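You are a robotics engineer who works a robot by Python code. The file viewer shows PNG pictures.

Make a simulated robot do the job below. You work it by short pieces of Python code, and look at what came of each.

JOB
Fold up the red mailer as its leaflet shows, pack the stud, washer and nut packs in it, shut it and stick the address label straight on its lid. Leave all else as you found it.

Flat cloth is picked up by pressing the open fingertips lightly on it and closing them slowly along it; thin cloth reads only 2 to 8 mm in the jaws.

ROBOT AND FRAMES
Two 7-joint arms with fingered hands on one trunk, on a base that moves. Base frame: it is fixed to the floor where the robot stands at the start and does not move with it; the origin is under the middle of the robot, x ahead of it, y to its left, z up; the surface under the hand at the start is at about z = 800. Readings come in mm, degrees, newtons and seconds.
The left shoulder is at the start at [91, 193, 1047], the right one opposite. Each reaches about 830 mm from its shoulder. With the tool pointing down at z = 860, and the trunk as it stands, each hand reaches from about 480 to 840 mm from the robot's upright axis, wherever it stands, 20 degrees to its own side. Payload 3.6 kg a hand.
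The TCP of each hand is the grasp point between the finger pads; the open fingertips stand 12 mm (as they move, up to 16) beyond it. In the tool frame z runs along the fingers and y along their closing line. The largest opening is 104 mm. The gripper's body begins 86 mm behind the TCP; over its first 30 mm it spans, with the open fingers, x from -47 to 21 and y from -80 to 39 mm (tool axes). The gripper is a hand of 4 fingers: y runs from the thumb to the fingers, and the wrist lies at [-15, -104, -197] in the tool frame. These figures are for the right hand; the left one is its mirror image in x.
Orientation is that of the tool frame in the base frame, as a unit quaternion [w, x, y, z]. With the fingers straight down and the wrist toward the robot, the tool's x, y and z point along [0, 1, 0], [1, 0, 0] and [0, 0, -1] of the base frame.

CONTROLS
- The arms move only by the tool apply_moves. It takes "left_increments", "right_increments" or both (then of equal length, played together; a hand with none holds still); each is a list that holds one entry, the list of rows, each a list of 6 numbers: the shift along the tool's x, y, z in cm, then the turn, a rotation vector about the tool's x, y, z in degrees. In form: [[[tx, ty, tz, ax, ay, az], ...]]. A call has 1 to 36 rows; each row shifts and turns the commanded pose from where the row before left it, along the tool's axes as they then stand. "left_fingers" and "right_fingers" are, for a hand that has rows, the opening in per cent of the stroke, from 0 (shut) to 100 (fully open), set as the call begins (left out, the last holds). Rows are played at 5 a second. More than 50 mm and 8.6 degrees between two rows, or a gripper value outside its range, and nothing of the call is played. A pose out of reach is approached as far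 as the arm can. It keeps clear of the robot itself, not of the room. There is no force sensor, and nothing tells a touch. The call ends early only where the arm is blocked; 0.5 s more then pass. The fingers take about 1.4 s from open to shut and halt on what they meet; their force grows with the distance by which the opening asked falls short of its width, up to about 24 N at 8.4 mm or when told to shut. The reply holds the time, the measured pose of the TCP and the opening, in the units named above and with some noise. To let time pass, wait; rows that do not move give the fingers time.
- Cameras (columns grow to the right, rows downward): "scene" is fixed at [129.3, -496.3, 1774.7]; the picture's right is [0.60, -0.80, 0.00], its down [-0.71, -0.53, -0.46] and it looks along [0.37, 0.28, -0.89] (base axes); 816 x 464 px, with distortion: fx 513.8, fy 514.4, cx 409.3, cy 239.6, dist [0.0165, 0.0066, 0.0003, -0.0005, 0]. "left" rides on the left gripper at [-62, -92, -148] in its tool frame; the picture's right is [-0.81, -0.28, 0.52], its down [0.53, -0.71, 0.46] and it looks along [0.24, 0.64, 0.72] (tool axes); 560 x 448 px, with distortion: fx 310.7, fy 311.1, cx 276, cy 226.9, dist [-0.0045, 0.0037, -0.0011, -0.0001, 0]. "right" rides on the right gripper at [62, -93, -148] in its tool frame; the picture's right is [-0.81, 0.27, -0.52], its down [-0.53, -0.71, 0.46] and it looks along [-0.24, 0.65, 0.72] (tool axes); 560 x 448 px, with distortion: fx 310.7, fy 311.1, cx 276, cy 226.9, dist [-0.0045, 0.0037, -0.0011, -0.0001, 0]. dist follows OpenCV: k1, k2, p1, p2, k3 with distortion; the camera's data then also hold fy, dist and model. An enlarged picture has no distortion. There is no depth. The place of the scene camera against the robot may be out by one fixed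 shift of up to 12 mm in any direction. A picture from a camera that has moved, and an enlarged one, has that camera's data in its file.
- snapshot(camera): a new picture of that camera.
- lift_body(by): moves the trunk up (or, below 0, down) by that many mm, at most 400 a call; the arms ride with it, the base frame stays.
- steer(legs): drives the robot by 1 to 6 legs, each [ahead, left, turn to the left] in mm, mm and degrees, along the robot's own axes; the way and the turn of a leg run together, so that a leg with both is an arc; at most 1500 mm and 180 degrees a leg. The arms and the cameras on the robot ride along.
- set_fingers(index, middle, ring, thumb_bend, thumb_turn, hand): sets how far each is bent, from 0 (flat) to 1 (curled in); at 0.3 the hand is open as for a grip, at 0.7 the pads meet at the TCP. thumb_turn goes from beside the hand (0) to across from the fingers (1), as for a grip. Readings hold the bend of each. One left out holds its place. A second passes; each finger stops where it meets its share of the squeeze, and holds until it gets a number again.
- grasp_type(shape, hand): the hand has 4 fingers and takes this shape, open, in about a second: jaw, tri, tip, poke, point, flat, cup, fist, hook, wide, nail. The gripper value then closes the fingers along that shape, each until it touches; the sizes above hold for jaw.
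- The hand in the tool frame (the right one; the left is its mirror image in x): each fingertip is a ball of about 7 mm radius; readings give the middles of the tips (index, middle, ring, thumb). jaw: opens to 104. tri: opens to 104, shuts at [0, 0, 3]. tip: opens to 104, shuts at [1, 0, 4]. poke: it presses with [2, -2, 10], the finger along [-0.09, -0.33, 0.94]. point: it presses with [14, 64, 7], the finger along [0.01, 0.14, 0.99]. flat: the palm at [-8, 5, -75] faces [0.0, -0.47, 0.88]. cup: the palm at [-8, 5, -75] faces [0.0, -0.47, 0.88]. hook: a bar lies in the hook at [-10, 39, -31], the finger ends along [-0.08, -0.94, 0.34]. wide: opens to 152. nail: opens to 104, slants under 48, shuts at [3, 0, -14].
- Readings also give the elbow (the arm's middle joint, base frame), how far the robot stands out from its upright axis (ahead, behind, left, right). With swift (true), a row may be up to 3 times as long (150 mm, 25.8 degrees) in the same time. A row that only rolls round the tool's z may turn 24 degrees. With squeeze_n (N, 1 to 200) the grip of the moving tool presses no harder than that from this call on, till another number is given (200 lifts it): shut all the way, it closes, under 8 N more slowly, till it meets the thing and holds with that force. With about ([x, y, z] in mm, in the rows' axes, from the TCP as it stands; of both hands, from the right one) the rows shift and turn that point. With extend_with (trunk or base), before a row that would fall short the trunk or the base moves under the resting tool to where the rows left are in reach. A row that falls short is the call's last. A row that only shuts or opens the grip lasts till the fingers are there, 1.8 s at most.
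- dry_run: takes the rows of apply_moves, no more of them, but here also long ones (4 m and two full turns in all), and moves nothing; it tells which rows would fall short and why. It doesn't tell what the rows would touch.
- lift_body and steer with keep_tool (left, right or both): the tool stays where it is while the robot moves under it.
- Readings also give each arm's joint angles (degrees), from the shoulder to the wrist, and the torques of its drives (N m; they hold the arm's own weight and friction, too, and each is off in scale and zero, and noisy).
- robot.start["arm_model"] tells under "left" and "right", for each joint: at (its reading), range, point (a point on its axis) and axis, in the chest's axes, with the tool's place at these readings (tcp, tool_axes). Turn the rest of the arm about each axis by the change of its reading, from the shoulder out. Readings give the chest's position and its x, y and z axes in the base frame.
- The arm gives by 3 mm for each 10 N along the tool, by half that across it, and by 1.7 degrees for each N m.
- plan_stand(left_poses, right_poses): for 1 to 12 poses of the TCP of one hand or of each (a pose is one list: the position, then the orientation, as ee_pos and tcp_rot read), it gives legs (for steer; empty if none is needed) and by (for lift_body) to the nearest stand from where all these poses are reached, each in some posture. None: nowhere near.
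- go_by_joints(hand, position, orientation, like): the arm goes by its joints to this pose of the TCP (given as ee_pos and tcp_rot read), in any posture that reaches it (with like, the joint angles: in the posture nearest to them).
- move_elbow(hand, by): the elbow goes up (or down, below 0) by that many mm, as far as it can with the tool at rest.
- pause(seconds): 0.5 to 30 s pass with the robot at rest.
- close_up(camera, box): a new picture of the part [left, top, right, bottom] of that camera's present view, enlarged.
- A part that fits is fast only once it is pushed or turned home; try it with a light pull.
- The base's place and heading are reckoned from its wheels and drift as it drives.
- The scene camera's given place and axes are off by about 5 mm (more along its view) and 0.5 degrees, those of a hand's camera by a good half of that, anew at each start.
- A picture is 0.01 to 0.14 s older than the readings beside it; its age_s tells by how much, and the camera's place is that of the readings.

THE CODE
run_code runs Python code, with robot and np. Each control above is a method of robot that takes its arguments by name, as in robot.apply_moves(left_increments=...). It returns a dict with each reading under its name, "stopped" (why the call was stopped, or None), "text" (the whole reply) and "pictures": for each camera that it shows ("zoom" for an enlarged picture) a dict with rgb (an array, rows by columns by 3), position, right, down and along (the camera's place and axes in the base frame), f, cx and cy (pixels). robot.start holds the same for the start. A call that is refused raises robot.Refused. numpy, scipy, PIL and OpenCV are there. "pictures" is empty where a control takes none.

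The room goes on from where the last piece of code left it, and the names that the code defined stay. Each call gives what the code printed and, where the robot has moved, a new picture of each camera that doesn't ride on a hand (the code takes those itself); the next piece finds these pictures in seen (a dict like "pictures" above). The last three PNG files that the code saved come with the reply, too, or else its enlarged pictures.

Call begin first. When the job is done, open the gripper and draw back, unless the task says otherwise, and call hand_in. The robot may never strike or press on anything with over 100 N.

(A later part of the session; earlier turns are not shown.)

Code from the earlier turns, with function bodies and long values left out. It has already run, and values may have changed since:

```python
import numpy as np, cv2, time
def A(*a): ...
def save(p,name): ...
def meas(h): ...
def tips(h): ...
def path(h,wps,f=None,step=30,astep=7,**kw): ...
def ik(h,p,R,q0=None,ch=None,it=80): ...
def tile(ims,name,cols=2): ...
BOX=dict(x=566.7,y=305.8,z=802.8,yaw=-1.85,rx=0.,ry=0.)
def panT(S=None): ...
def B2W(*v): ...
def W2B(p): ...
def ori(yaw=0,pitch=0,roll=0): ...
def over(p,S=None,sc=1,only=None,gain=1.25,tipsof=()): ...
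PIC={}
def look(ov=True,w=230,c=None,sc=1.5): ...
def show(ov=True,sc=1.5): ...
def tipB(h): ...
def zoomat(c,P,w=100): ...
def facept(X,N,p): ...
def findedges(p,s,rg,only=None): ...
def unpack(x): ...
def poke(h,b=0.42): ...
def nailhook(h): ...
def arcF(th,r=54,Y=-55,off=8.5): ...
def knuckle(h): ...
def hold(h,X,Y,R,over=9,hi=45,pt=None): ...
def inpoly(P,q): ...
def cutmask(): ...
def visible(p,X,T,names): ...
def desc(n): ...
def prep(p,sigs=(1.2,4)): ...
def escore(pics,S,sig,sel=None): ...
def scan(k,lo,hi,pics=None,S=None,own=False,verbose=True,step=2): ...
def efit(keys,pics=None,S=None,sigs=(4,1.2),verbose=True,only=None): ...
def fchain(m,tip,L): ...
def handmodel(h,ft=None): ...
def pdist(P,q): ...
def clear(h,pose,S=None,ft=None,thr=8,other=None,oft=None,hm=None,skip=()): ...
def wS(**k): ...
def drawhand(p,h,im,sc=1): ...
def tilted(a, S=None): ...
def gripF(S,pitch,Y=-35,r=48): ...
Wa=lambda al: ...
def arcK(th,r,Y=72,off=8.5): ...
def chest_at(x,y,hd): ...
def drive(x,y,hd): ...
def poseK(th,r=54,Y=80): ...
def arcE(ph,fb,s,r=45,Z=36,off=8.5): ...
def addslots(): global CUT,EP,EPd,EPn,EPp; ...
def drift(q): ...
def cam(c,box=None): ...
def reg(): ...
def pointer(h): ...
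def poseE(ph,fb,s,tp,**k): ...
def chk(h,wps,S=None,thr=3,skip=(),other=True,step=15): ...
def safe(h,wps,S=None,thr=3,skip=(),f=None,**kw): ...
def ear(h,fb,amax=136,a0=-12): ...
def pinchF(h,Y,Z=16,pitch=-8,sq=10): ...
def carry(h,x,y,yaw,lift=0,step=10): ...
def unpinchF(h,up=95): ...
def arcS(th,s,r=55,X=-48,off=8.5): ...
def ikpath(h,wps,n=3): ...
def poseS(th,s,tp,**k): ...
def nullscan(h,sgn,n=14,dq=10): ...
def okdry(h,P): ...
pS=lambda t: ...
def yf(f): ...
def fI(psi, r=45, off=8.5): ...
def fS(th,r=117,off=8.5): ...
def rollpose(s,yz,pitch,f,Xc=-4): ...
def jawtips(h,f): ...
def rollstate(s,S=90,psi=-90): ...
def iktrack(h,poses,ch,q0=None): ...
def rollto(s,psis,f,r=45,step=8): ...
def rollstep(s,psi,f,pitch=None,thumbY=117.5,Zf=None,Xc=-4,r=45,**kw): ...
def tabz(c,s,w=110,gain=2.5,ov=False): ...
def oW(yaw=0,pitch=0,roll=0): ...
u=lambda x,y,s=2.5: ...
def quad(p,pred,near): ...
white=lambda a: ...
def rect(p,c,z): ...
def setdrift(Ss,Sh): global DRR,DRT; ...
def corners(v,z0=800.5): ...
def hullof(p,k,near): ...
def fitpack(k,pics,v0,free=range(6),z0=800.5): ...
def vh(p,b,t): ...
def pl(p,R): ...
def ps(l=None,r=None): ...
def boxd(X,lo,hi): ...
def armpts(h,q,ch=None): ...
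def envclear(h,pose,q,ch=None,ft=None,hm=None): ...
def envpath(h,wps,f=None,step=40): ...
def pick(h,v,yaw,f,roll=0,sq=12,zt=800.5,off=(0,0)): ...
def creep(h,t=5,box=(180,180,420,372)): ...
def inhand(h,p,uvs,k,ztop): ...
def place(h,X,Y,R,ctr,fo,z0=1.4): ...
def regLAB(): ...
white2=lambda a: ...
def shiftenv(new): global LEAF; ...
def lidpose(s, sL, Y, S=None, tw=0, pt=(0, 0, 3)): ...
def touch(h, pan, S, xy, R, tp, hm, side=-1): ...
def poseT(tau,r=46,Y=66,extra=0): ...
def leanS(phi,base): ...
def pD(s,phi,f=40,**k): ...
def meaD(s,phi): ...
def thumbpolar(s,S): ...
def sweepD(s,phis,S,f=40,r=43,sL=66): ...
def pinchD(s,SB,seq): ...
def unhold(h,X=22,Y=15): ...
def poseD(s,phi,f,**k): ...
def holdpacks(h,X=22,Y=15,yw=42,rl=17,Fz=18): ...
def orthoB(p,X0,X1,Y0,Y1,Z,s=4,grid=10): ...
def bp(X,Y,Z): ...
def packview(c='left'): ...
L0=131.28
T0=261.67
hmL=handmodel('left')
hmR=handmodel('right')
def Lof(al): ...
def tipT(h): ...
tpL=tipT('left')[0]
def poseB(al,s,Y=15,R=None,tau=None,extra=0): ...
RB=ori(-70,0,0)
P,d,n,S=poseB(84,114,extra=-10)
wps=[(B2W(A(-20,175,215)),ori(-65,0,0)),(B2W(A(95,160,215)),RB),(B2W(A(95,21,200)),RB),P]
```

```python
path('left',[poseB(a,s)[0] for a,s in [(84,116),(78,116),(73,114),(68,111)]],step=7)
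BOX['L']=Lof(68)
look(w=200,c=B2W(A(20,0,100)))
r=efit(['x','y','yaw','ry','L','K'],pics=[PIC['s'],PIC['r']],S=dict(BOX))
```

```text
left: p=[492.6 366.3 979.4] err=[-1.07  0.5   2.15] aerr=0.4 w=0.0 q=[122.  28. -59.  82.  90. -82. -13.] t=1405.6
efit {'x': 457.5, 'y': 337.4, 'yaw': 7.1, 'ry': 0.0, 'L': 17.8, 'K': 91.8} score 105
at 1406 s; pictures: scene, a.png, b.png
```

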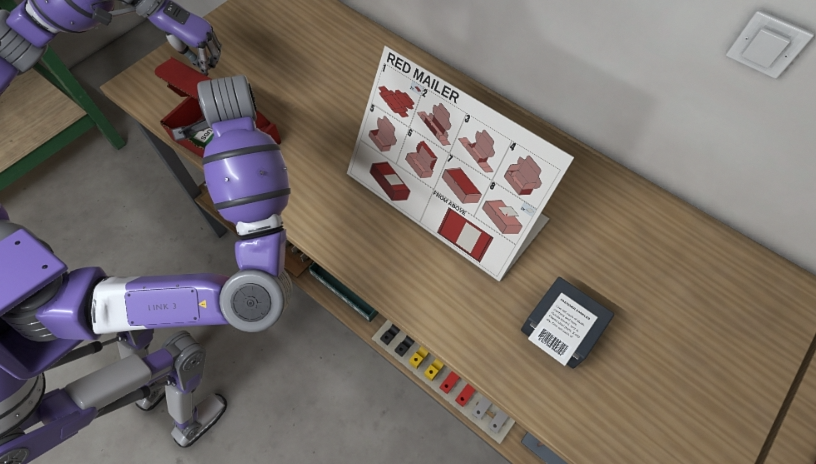

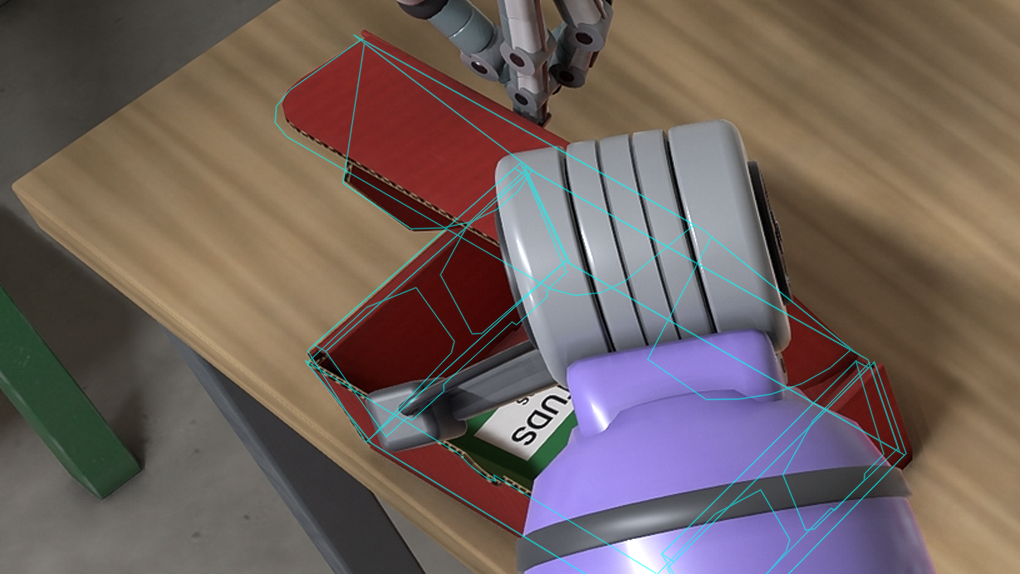

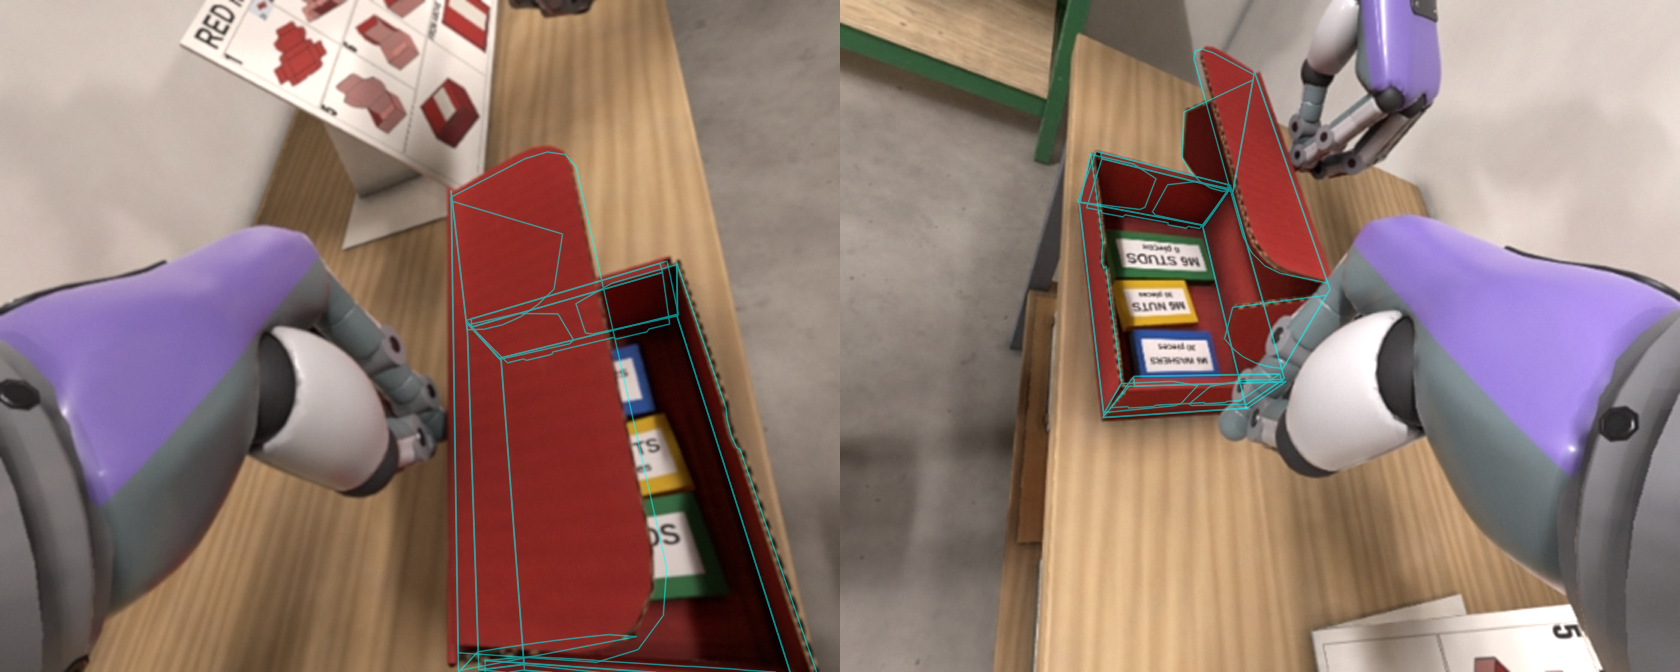

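```python
BOX['K']=91.0
path('left',[poseB(a,s)[0] for a,s in [(63,109),(58,106),(54,102),(50,98)]],step=7)
BOX['L']=Lof(50)
look(w=200,c=B2W(A(20,0,100)))
r=efit(['x','y','yaw','ry','L','K'],pics=[PIC['s'],PIC['r']],S=dict(BOX))
```

```text
left: p=[469.8 363.9 954.7] err=[0.19 1.14 3.15] aerr=0.4 w=0.0 q=[118.  32. -59.  91.  89. -80.  -8.] t=1407.4
efit {'x': 457.8, 'y': 338.6, 'yaw': 7.0, 'ry': -0.4, 'L': 38.7, 'K': 90.0} score 86
at 1407 s; pictures: scene, a.png, b.png
```

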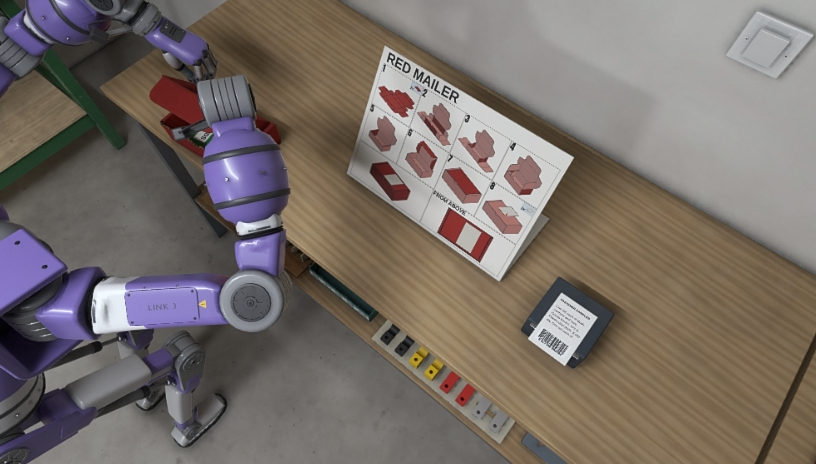

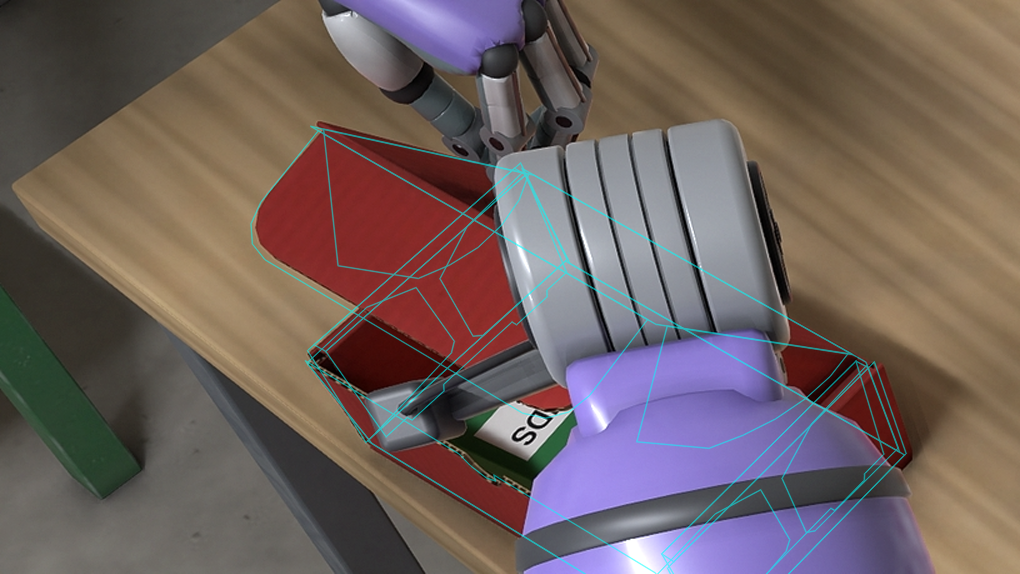

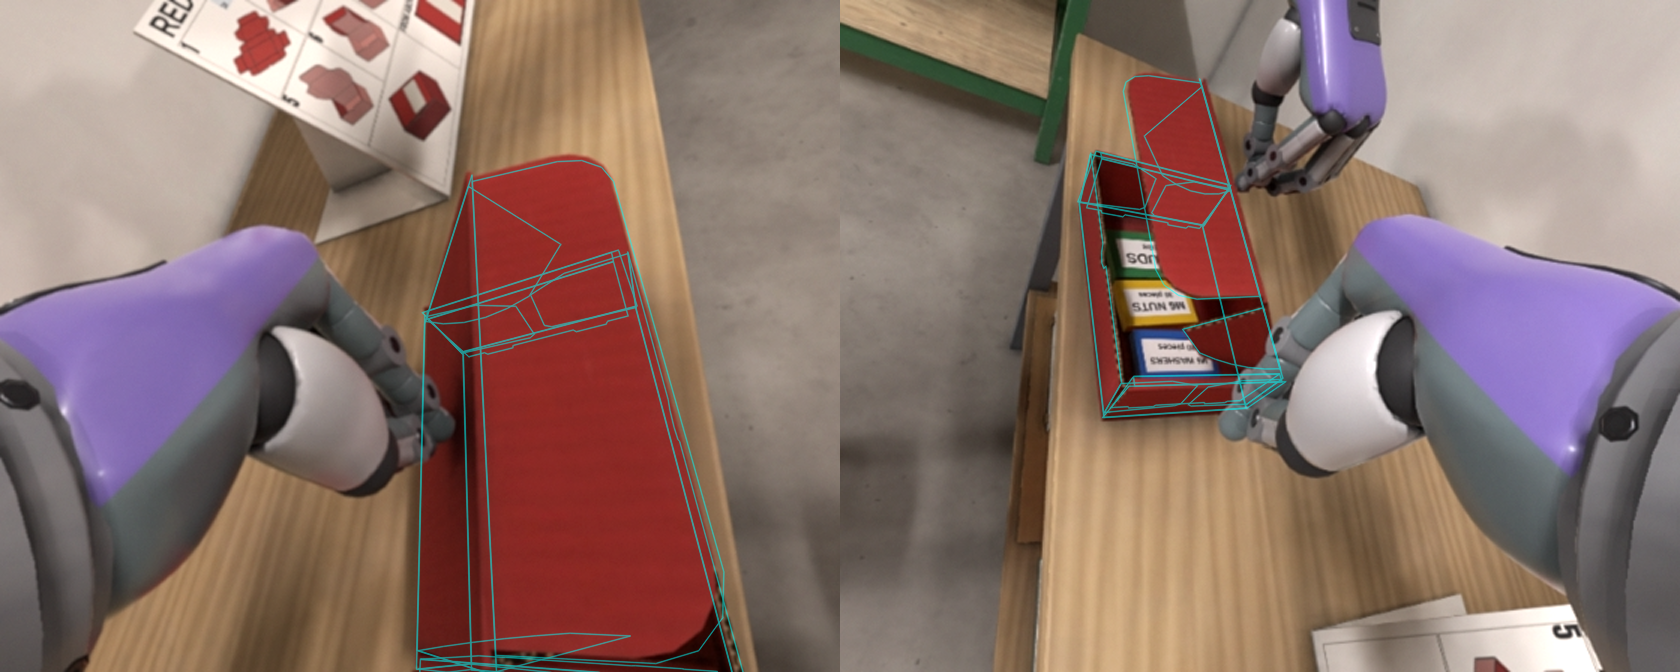

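```python
BOX['K']=90.3; BOX['y']=339.5
path('left',[poseB(a,s)[0] for a,s in [(46,92),(42,85),(39,78),(36,70),(35,62)]],step=7)
BOX['L']=Lof(35)
look(w=200,c=B2W(A(0,0,80)))
r=efit(['x','y','yaw','L','T','F'],pics=[PIC['s'],PIC['r'],PIC['l']],S=dict(BOX))
```

```text
left: p=[480.4 364.3 916.9] err=[-0.58  1.06  3.44] aerr=0.4 w=0.0 q=[114.  32. -61.  90.  87. -76. -11.] t=1409.9
efit {'x': 456.9, 'y': 338.1, 'yaw': 7.1, 'L': 52.8, 'T': 62.4, 'F': 87.8} score 91
at 1411 s; pictures: scene, a.png, b.png
```

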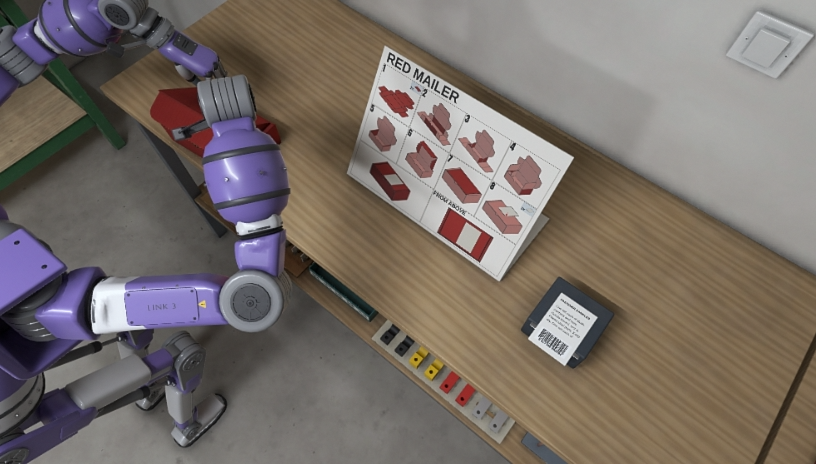

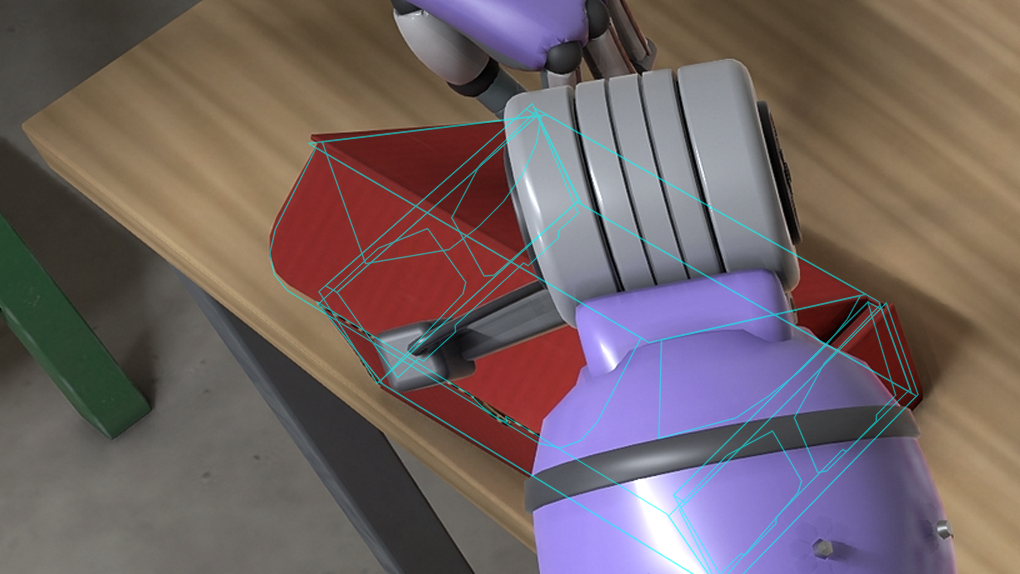

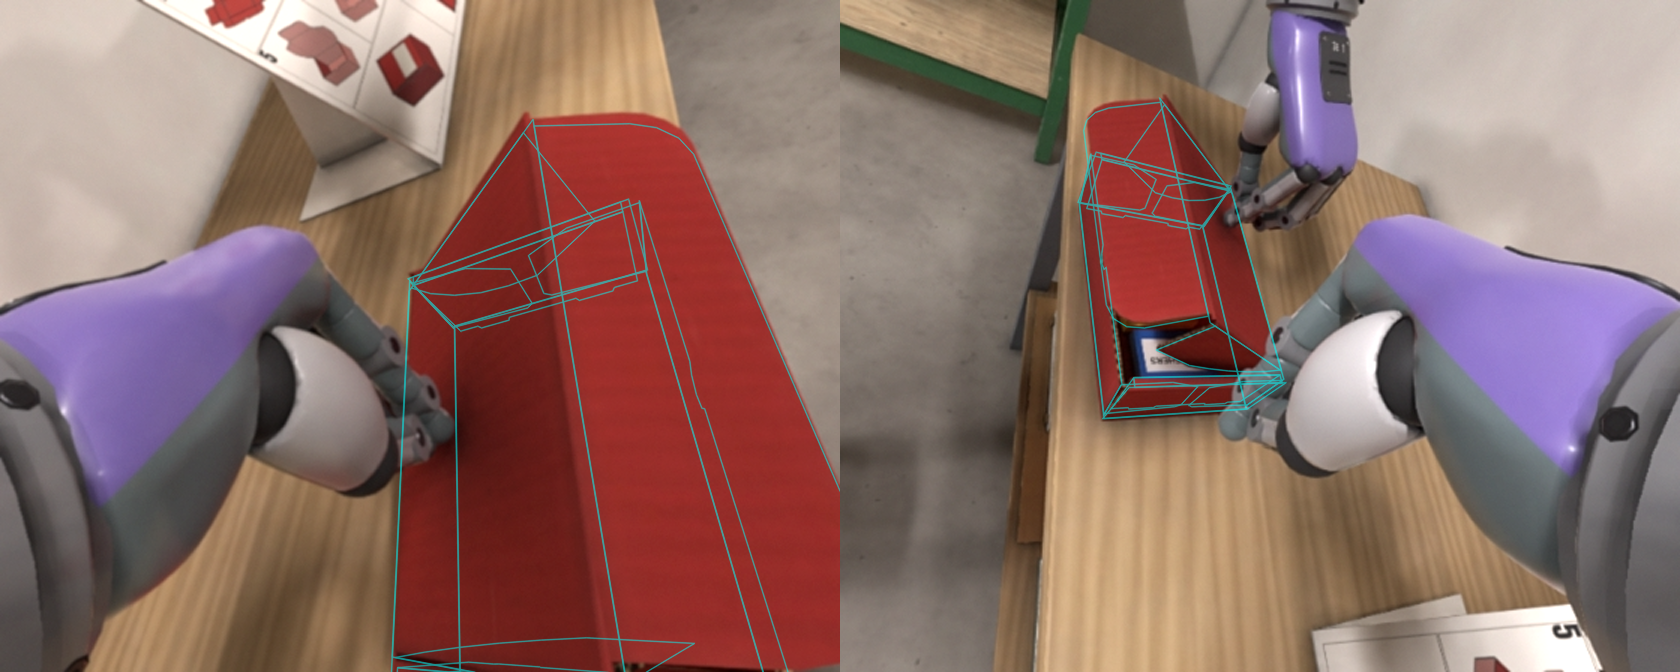

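```python
BOX.update(x=457.2,y=338.8,yaw=7.1,L=52.8,T=62.4,F=87.5)
tR=tipT('right'); print(tR)
def poseA(al,tau,r=40,Y=-8,R=None,tp=None,extra=0):
    S=wS(L=Lof(al),T=tau)
    P,d,n=touch('right','T',S,(T0+r,Y),R,tp,hmR)
    nrm=-panT(S)['T'][1][:,2]
    return (P[0]-nrm*extra,P[1]),d,n,S
for o,k in [((85,0,-15),2),((85,0,-25),2),((60,-15,-15),2),((30,-30,0),1),((0,-40,0),1),((0,-55,0),1)]:
    R=ori(*o); print(o)
    for al,tau,r in [(34,63,42),(34,85,42),(34,104,42),(26,104,36),(20,104,24)]:
        P,d,n,S=poseA(al,tau,r,R=R,tp=tR[k])
        q=ik('right',P[0],P[1])
        print('  ',al,tau,np.round(W2B(P[0])),d,n,np.round(q[0]), np.round(q[1:],1), {a:b for a,b in clear('right',P,S,thr=6,hm=hmR).items() if not a.startswith('T:')})
```

```text
[[  5.6  -2.5   1.5]
 [-11.5   4.7   3.2]
 [-26.1   4.5   0.8]
 [ -2.4   4.2  -1.6]]
(85, 0, -15)
   34 63 [-108.  -10.  118.] 8.0 ring3 [109.  38. -57. 124.  83. -77. -13.] [0.1 0. ] {}
   34 85 [-100.  -10.  104.] 8.0 ring3 [107.  38. -58. 123.  82. -76. -14.] [0.1 0. ] {}
   34 104 [-90. -10.  95.] 8.0 ring3 [106.  37. -59. 120.  81. -75. -17.] [0.1 0. ] {}
   26 104 [-92. -10.  82.] 8.0 ring3 [105.  38. -59. 121.  79. -74. -17.] [0.1 0. ] {}
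   20 104 [-93. -10.  80.] 8.5 ring2 [104.  38. -60. 122.  79. -74. -16.] [0.1 0. ] {'L:ring1': 5.3, 'L:ring2': 3.2}
(85, 0, -25)
   34 63 [-108.  -10.  115.] 9.5 middle3 [108.  40. -59. 131.  73. -75. -11.] [0. 0.] {}
   34 85 [-99. -10. 100.] 8.0 ring3 [106.  40. -60. 130.  71. -73. -13.] [0. 0.] {}
   34 104 [-88. -10.  91.] 8.0 ring3 [105.  39. -60. 128.  70. -72. -15.] [0. 0.] {}
   26 104 [-91. -10.  78.] 8.0 ring3 [103.  40. -61. 128.  68. -71. -15.] [0. 0.] {}
   20 104 [-91. -10.  76.] 8.0 ring3 [103.  40. -61. 129.  68. -71. -15.] [0. 0.] {}
(60, -15, -15)
   34 63 [-106.    2.  117.] 8.0 ring3 [105.  42. -60. 138.  56. -70.  24.] [0.1 0. ] {}
   34 85 [-98.   2. 103.] 8.0 ring3 [102.  42. -61. 136.  53. -69.  22.] [0.1 0. ] {}
   34 104 [-89.   2.  95.] 9.5 ring2 [101.  42. -61. 134.  52. -67.  20.] [0.1 0. ] {}
   26 104 [-93.   2.  82.] 11.0 ring2 [ 99.  42. -62. 135.  50. -67.  21.] [0. 0.] {'L:ring1': 3.7, 'L:ring2': 4.5}
   20 104 [-94.   2.  80.] 12.0 ring2 [ 98.  42. -62. 136.  50. -67.  21.] [0. 0.] {'L:ring2': 0.9}
(30, -30, 0)
   34 63 [-94.  -1. 126.] 9.5 ring3 [ 91.  39. -54. 144.  29. -78.  52.] [4.8 1. ] {}
   34 85 [-88.  -1. 113.] 11.5 ring3 [ 92.  42. -59. 144.  25. -74.  55.] [0.7 0.1] {}
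   34 104 [-82.  -1. 104.] 15.5 ring2 [ 91.  42. -60. 143.  24. -72.  55.] [0. 0.] {'L:ring2': 5.8}
   26 104 [-87.  -1.  91.] 18.0 ring2 [ 88.  42. -61. 143.  21. -72.  55.] [0. 0.] {'L:ring1': 4.7, 'L:ring2': 2.1}
   20 104 [-89.  -1.  88.] 20.0 ring2 [ 87.  42. -61. 144.  20. -72.  55.] [0. 0.] {'L:ring2': 0.2, 'L:ring3': 3.5, 'L:middle2': 5.8}
(0, -40, 0)
   34 63 [-88.   3. 124.] 8.0 middle3 [  92.   19.  -74.  144.  -14. -115.   67.] [0.1 0. ] {}
   34 85 [-80.   3. 110.] 8.0 middle3 [  98.   22.  -81.  142.  -11. -113.   76.] [0. 0.] {}
   34 104 [-70.   3. 101.] 9.0 middle2 [  95.   23.  -80.  140.  -13. -110.   74.] [0. 0.] {}
   26 104 [-75.   4.  89.] 11.0 middle2 [  92.   23.  -81.  140.  -17. -109.   73.] [0. 0.] {'L:middle2': 5.4}
   20 104 [-78.   3.  86.] 13.0 middle2 [  92.   23.  -81.  140.  -17. -109.   73.] [0. 0.] {'L:middle3': 4.2, 'L:ring2': 4.2, 'L:middle2': 1.5}
(0, -55, 0)
   34 63 [-89.   3. 124.] 10.0 index3 [  84.   22.  -82.  143.  -41. -104.   65.] [0. 0.] {}
   34 85 [-80.   3. 108.] 8.0 middle3 [ 78.  23. -78. 140. -44. -98.  64.] [0.1 0. ] {}
   34 104 [-69.   3.  99.] 8.0 middle3 [ 74.  23. -76. 138. -44. -93.  64.] [0.1 0. ] {}
   26 104 [-72.   3.  86.] 8.0 middle3 [ 71.  23. -75. 137. -47. -90.  64.] [0.2 0. ] {}
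   20 104 [-73.   3.  84.] 8.5 middle2 [ 70.  23. -75. 137. -48. -90.  64.] [0. 0.] {'L:middle3': 3.6, 'L:ring2': 5.0, 'L:ring3': 6.0, 'L:middle2': 2.6}
at 1411 s; pictures: none, as the robot has not moved
```

```python
RA=ori(85,0,-22)
path('left',[poseB(a,s)[0] for a,s in [(33.5,58),(32,55)]],step=5)
BOX['L']=Lof(34)
P,d,n,S=poseA(34,62,42,R=RA,tp=tR[2],extra=-9)
wps=[(B2W(A(-115,-120,185)),ori(70,0,-10)),(B2W(A(-122,-15,155)),RA),P]
print(envpath('right',wps,0))
safe('right',wps,wS(),3)
look(w=200,c=B2W(A(-20,0,80)))
r=efit(['x','y','yaw','L','T','F'],pics=[PIC['s'],PIC['r'],PIC['l']],S=dict(BOX))
print(tipB('right'),tipB('left'))
```

```text
left: p=[483.7 363.6 910.5] err=[-0.79  0.63  3.23] aerr=0.5 w=0.0 q=[114.  32. -61.  89.  87. -76. -12.] t=1413.9
right 6 {'leaf': (255, 'ring3', 0), 'disp': (416, 'arm7', 0), 'wall': (551, 'ring1', 0), 'other': (62, '', 4)}
62
right: p=[343.5 316.7 925.3] err=[-3.51  2.05 -2.19] aerr=0.2 w=0.0 q=[109.  38. -57. 130.  77. -77. -10.] t=1417.0
efit {'x': 457.6, 'y': 337.1, 'yaw': 7.2, 'L': 57.3, 'T': 60.2, 'F': 83.3} score 63
[[-120.4    -9.98  119.23]
 [-103.34   -4.21  123.99]
 [ -90.73   -5.48  131.64]
 [-113.57   -3.83  125.07]] [[ 22.63  16.85 103.5 ]
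 [ 40.52  24.73 103.9 ]
 [ 54.55  27.38 106.9 ]
 [ 30.2   22.37 106.4 ]]
at 1418 s; pictures: scene, a.png, b.png
```

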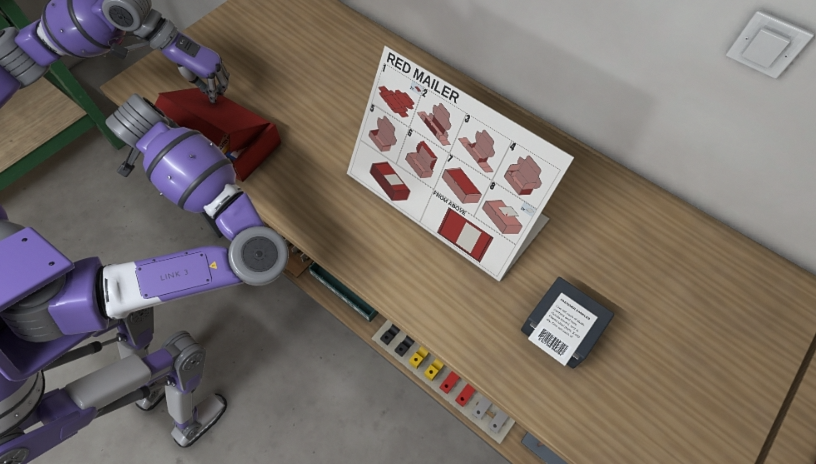

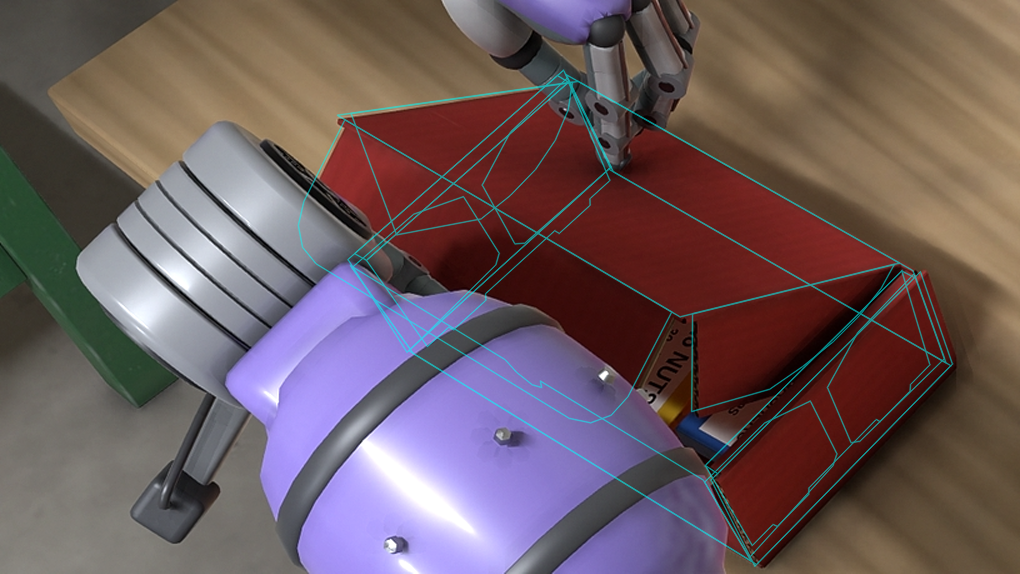

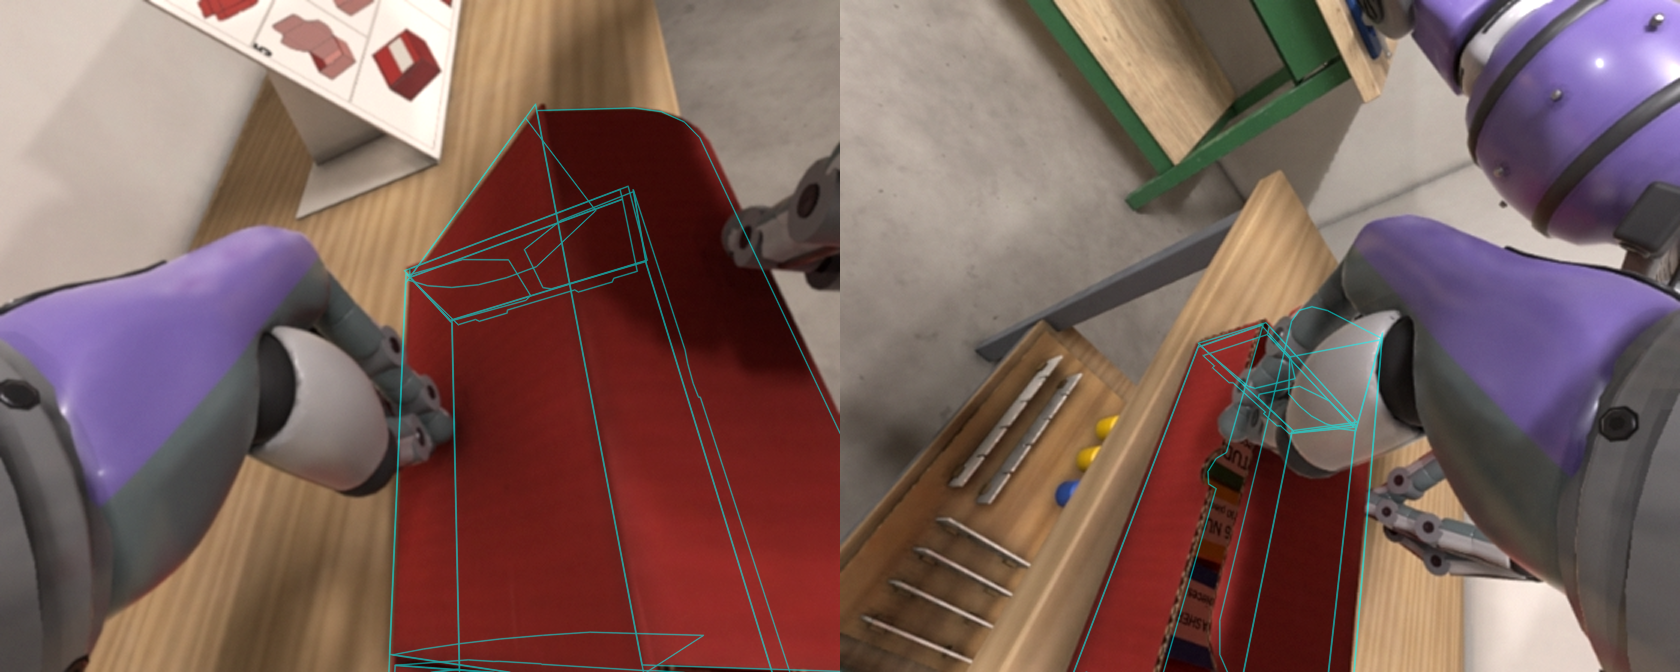

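```python
BOX.update(L=Lof(32.7),y=338.3)
path('right',[poseA(32.7,t,41,R=RA,tp=tR[2])[0] for t in (61,68,75,82,88)],step=6)
BOX['T']=86
look(w=200,c=B2W(A(-20,0,80)))
r=efit(['x','y','yaw','L','T','F'],pics=[PIC['s'],PIC['r'],PIC['l']],S=dict(BOX))
print(tipB('right'),tipB('left'))
```

```text
right: p=[357.7 315.7 898.9] err=[-3.2  -0.18 -0.79] aerr=0.1 w=0.0 q=[106.  39. -59. 128.  73. -74. -13.] t=1422.1
efit {'x': 458.8, 'y': 336.8, 'yaw': 7.1, 'L': 58.8, 'T': 83.2, 'F': 83.2} score 60
[[-106.36  -12.22   92.81]
 [ -89.3    -6.48   97.64]
 [ -76.01   -9.24  105.91]
 [ -99.55   -6.08   98.68]] [[ 23.3   17.37 103.4 ]
 [ 41.19  25.25 103.8 ]
 [ 55.22  27.91 106.8 ]
 [ 30.98  21.43 107.3 ]]
at 1422 s; pictures: scene, a.png, b.png
```

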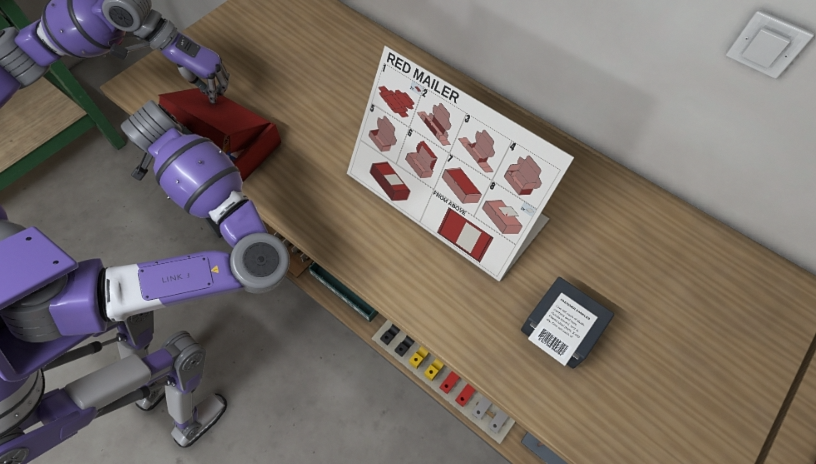

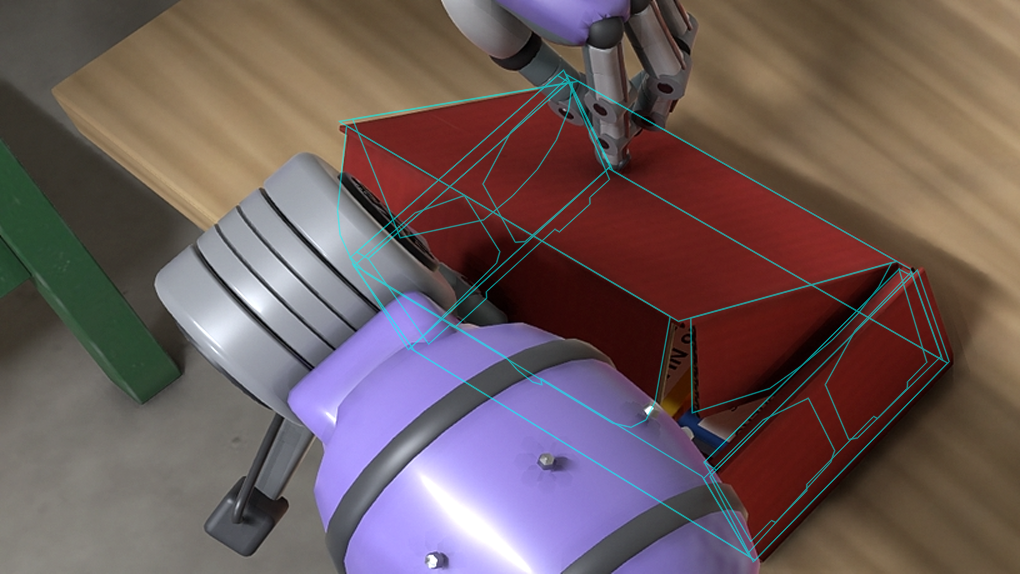

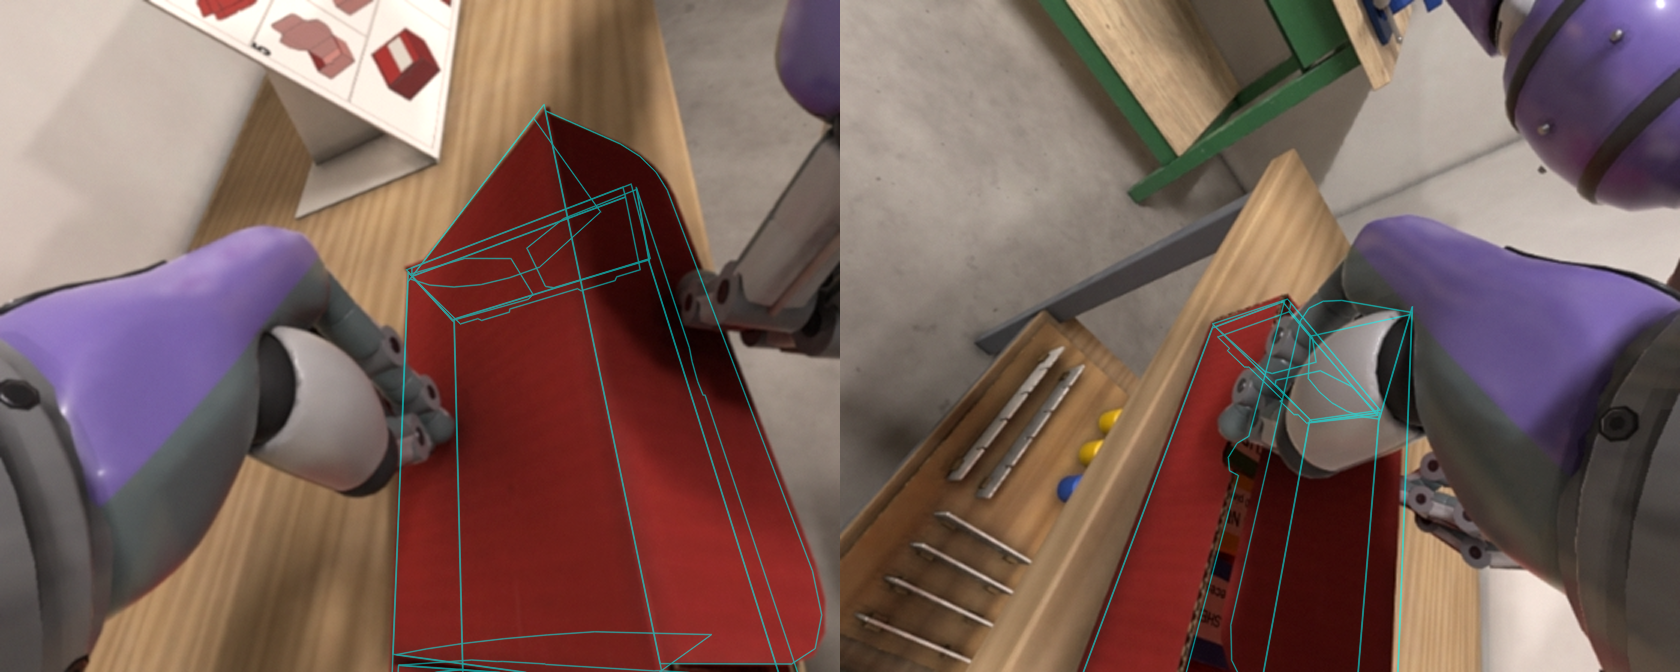

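```python
BOX.update(L=Lof(31.8),x=458,y=337.8)
path('right',[poseA(31.8,t,40,R=RA,tp=tR[2])[0] for t in (94,100,105)],step=5)
BOX['T']=101
look(w=200,c=B2W(A(-20,0,80)))
r=efit(['x','y','yaw','L','T','F'],pics=[PIC['s'],PIC['r'],PIC['l']],S=dict(BOX))
print(tipB('right'),tipB('left'))
p=zoomat('right',B2W(A(-65,-45,70)),70); save(over(p,sc=1),'c.png')
```

```text
right: p=[367.4 316.6 890.8] err=[-3.83  0.04 -0.34] aerr=0.1 w=0.0 q=[104.  39. -60. 126.  73. -73. -15.] t=1423.3
efit {'x': 465.3, 'y': 335.1, 'yaw': 8.3, 'L': 63.4, 'T': 90.6, 'F': 80.9} score 68
[[-97.36 -11.93  84.72]
 [-80.3   -6.19  89.52]
 [-67.74 -10.7   99.77]
 [-90.53  -5.8   90.58]] [[ 22.68  17.95 103.89]
 [ 40.56  25.84 104.32]
 [ 54.59  28.49 107.35]
 [ 30.34  22.02 107.8 ]]
at 1423 s; pictures: scene, a.png, b.png, c.png
```

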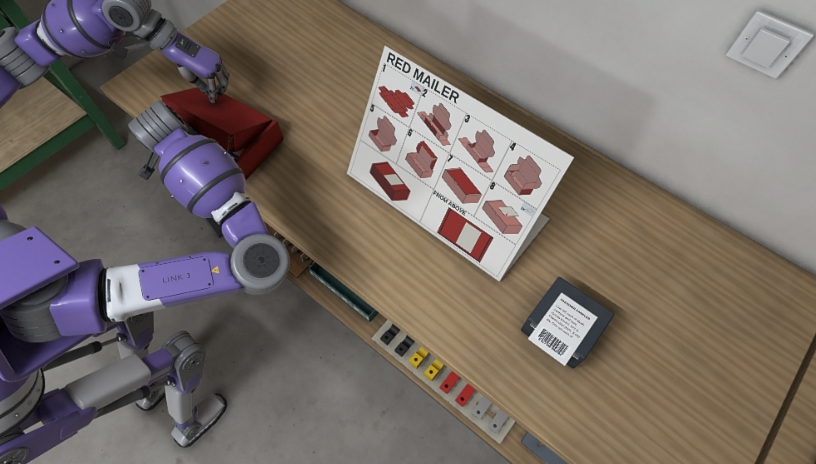

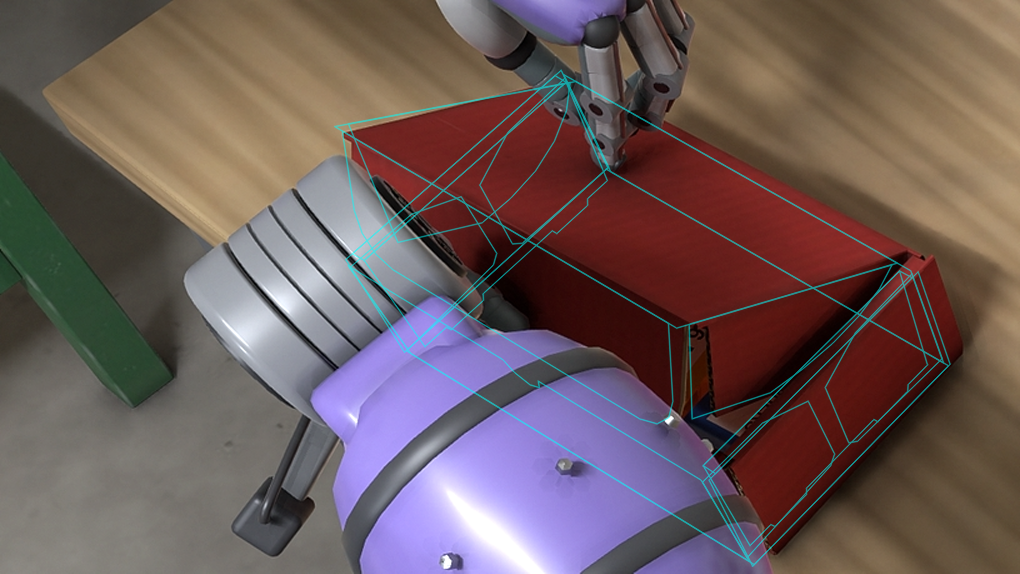

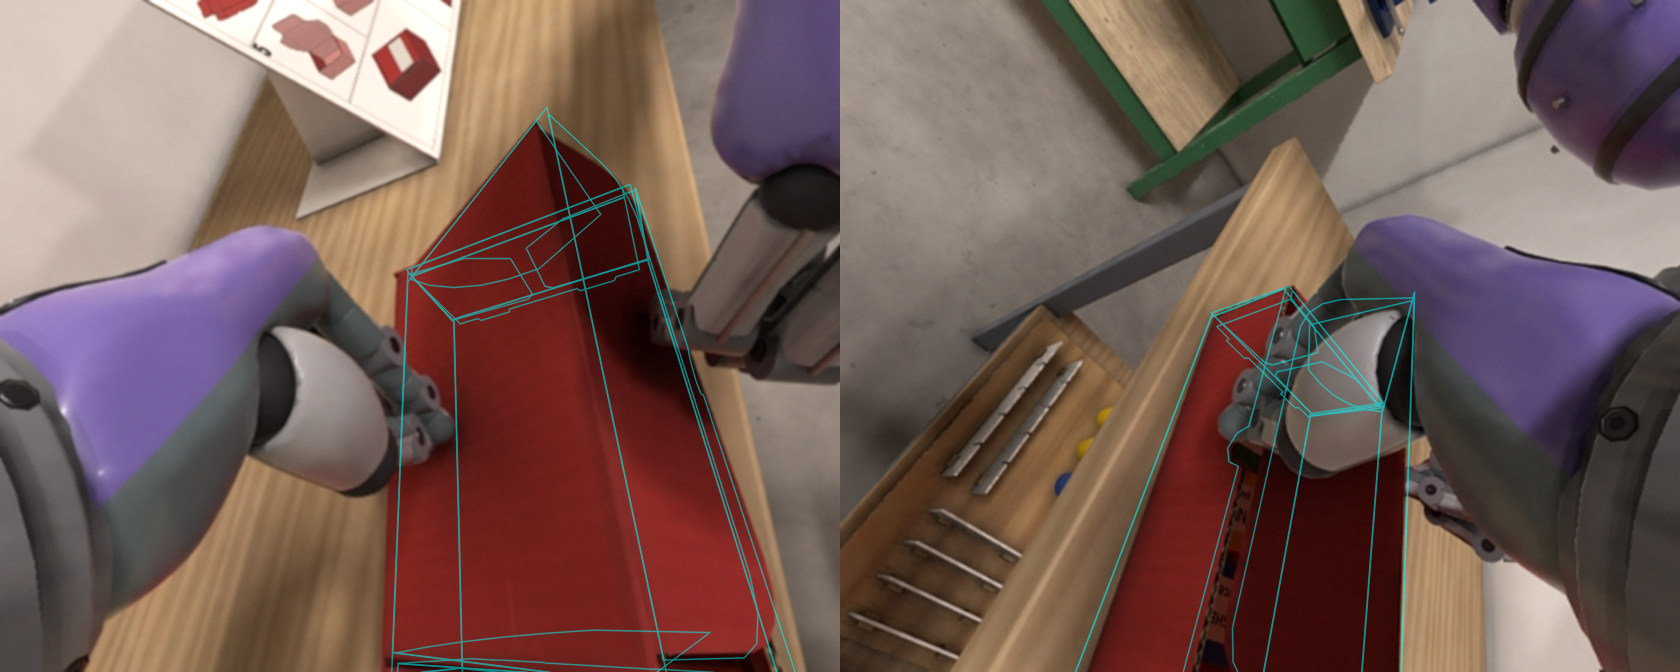

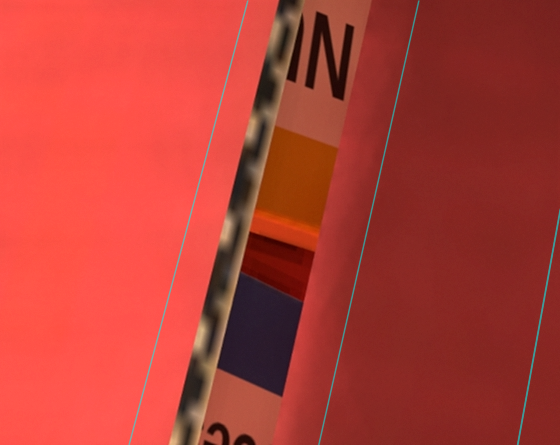

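```python
BOX.update(x=465,y=336,yaw=8.0,L=63,T=91,F=85)
look(w=170,c=B2W(A(-10,-20,70)))
r=efit(['x','y','yaw','L','T','K'],pics=[PIC['s'],PIC['r'],PIC['l']],S=dict(BOX))
for k in 'slr': efit(['x','y','yaw','L','T'],pics=[PIC[k]],S=dict(BOX))
print(tipB('right'),tipB('left'))
```

```text
efit {'x': 467.4, 'y': 337.8, 'yaw': 8.0, 'L': 60.9, 'T': 90.5, 'K': 92.6} score 63
efit {'x': 469.9, 'y': 341.0, 'yaw': 7.1, 'L': 63.3, 'T': 93.0} score 26
efit {'x': 464.3, 'y': 336.0, 'yaw': 8.1, 'L': 64.4, 'T': 91.2} score 27
efit {'x': 464.7, 'y': 343.1, 'yaw': 8.8, 'L': 63.5, 'T': 85.5} score 20
[[-104.22   -7.64   84.72]
 [ -87.07   -2.17   89.52]
 [ -74.58   -6.87   99.77]
 [ -97.3    -1.62   90.58]] [[ 16.28  20.35 103.89]
 [ 34.28  27.95 104.32]
 [ 48.35  30.38 107.35]
 [ 24.    24.29 107.8 ]]
at 1423 s; pictures: a.png, b.png
```

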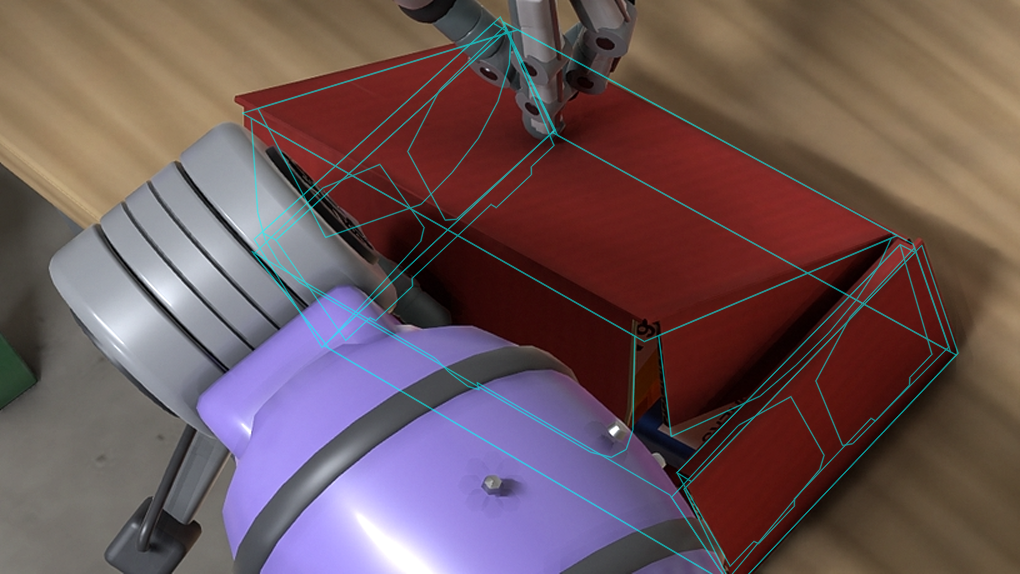

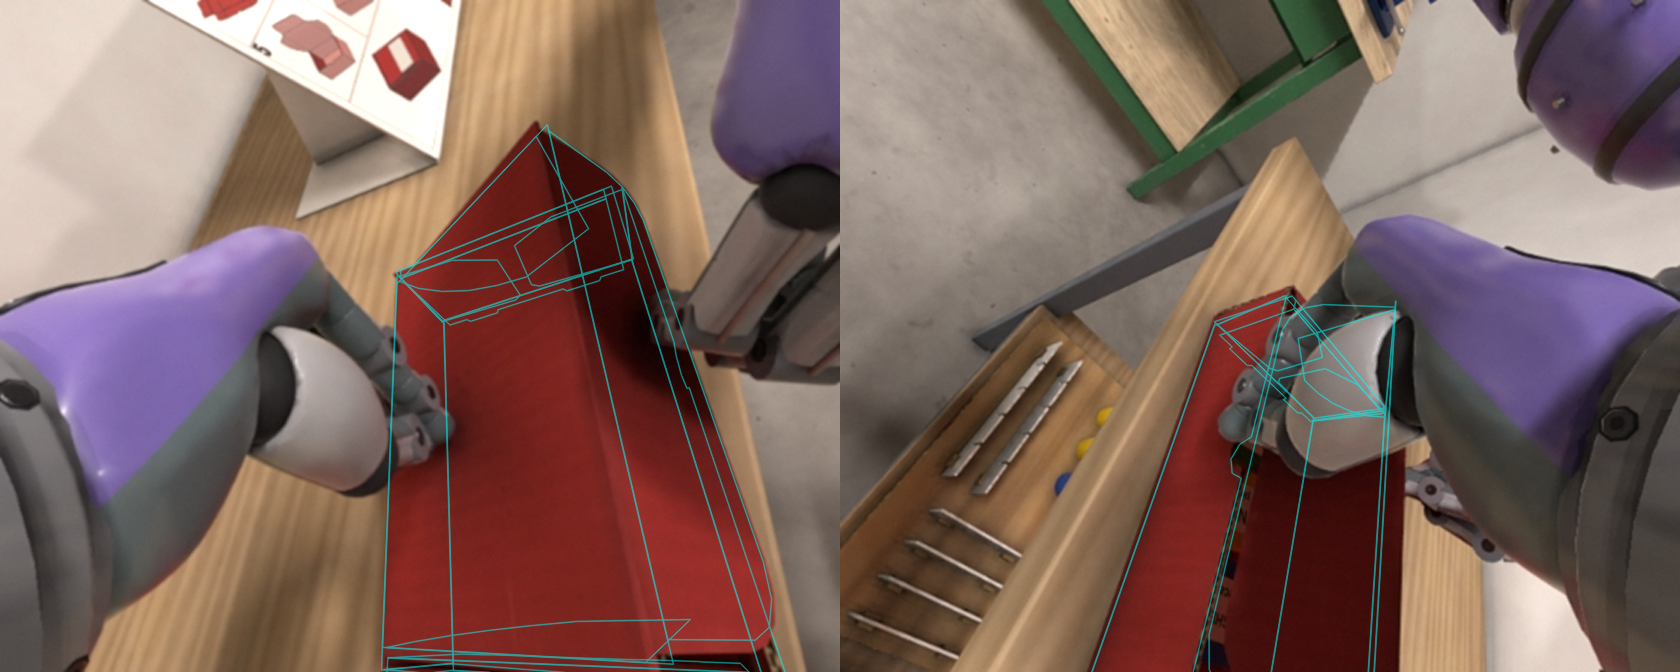

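```python
BOX.update(x=465,y=339,yaw=7.7,L=60,T=92,F=85,K=90)
r=efit(['x','y','yaw','L','T','K'],pics=[PIC['s'],PIC['r'],PIC['l']],S=dict(BOX),sigs=(2,1.0))
for k in 'slr': efit(['x','y','yaw','L','T'],pics=[PIC[k]],S=dict(BOX),sigs=(2,1.0))
show()
ps_=zoomat('scene',B2W(A(-65,-90,75)),55); pr_=zoomat('right',B2W(A(-70,-15,70)),90)
tile([over(ps_,sc=1),over(pr_,sc=1)],'c.png')
```

```text
Traceback (most recent call last):
  File "code205", line 2, in <module>
    r=efit(['x','y','yaw','L','T','K'],pics=[PIC['s'],PIC['r'],PIC['l']],S=dict(BOX),sigs=(2,1.0))
KeyError: 2
at 1423 s; pictures: none, as the robot has not moved
```

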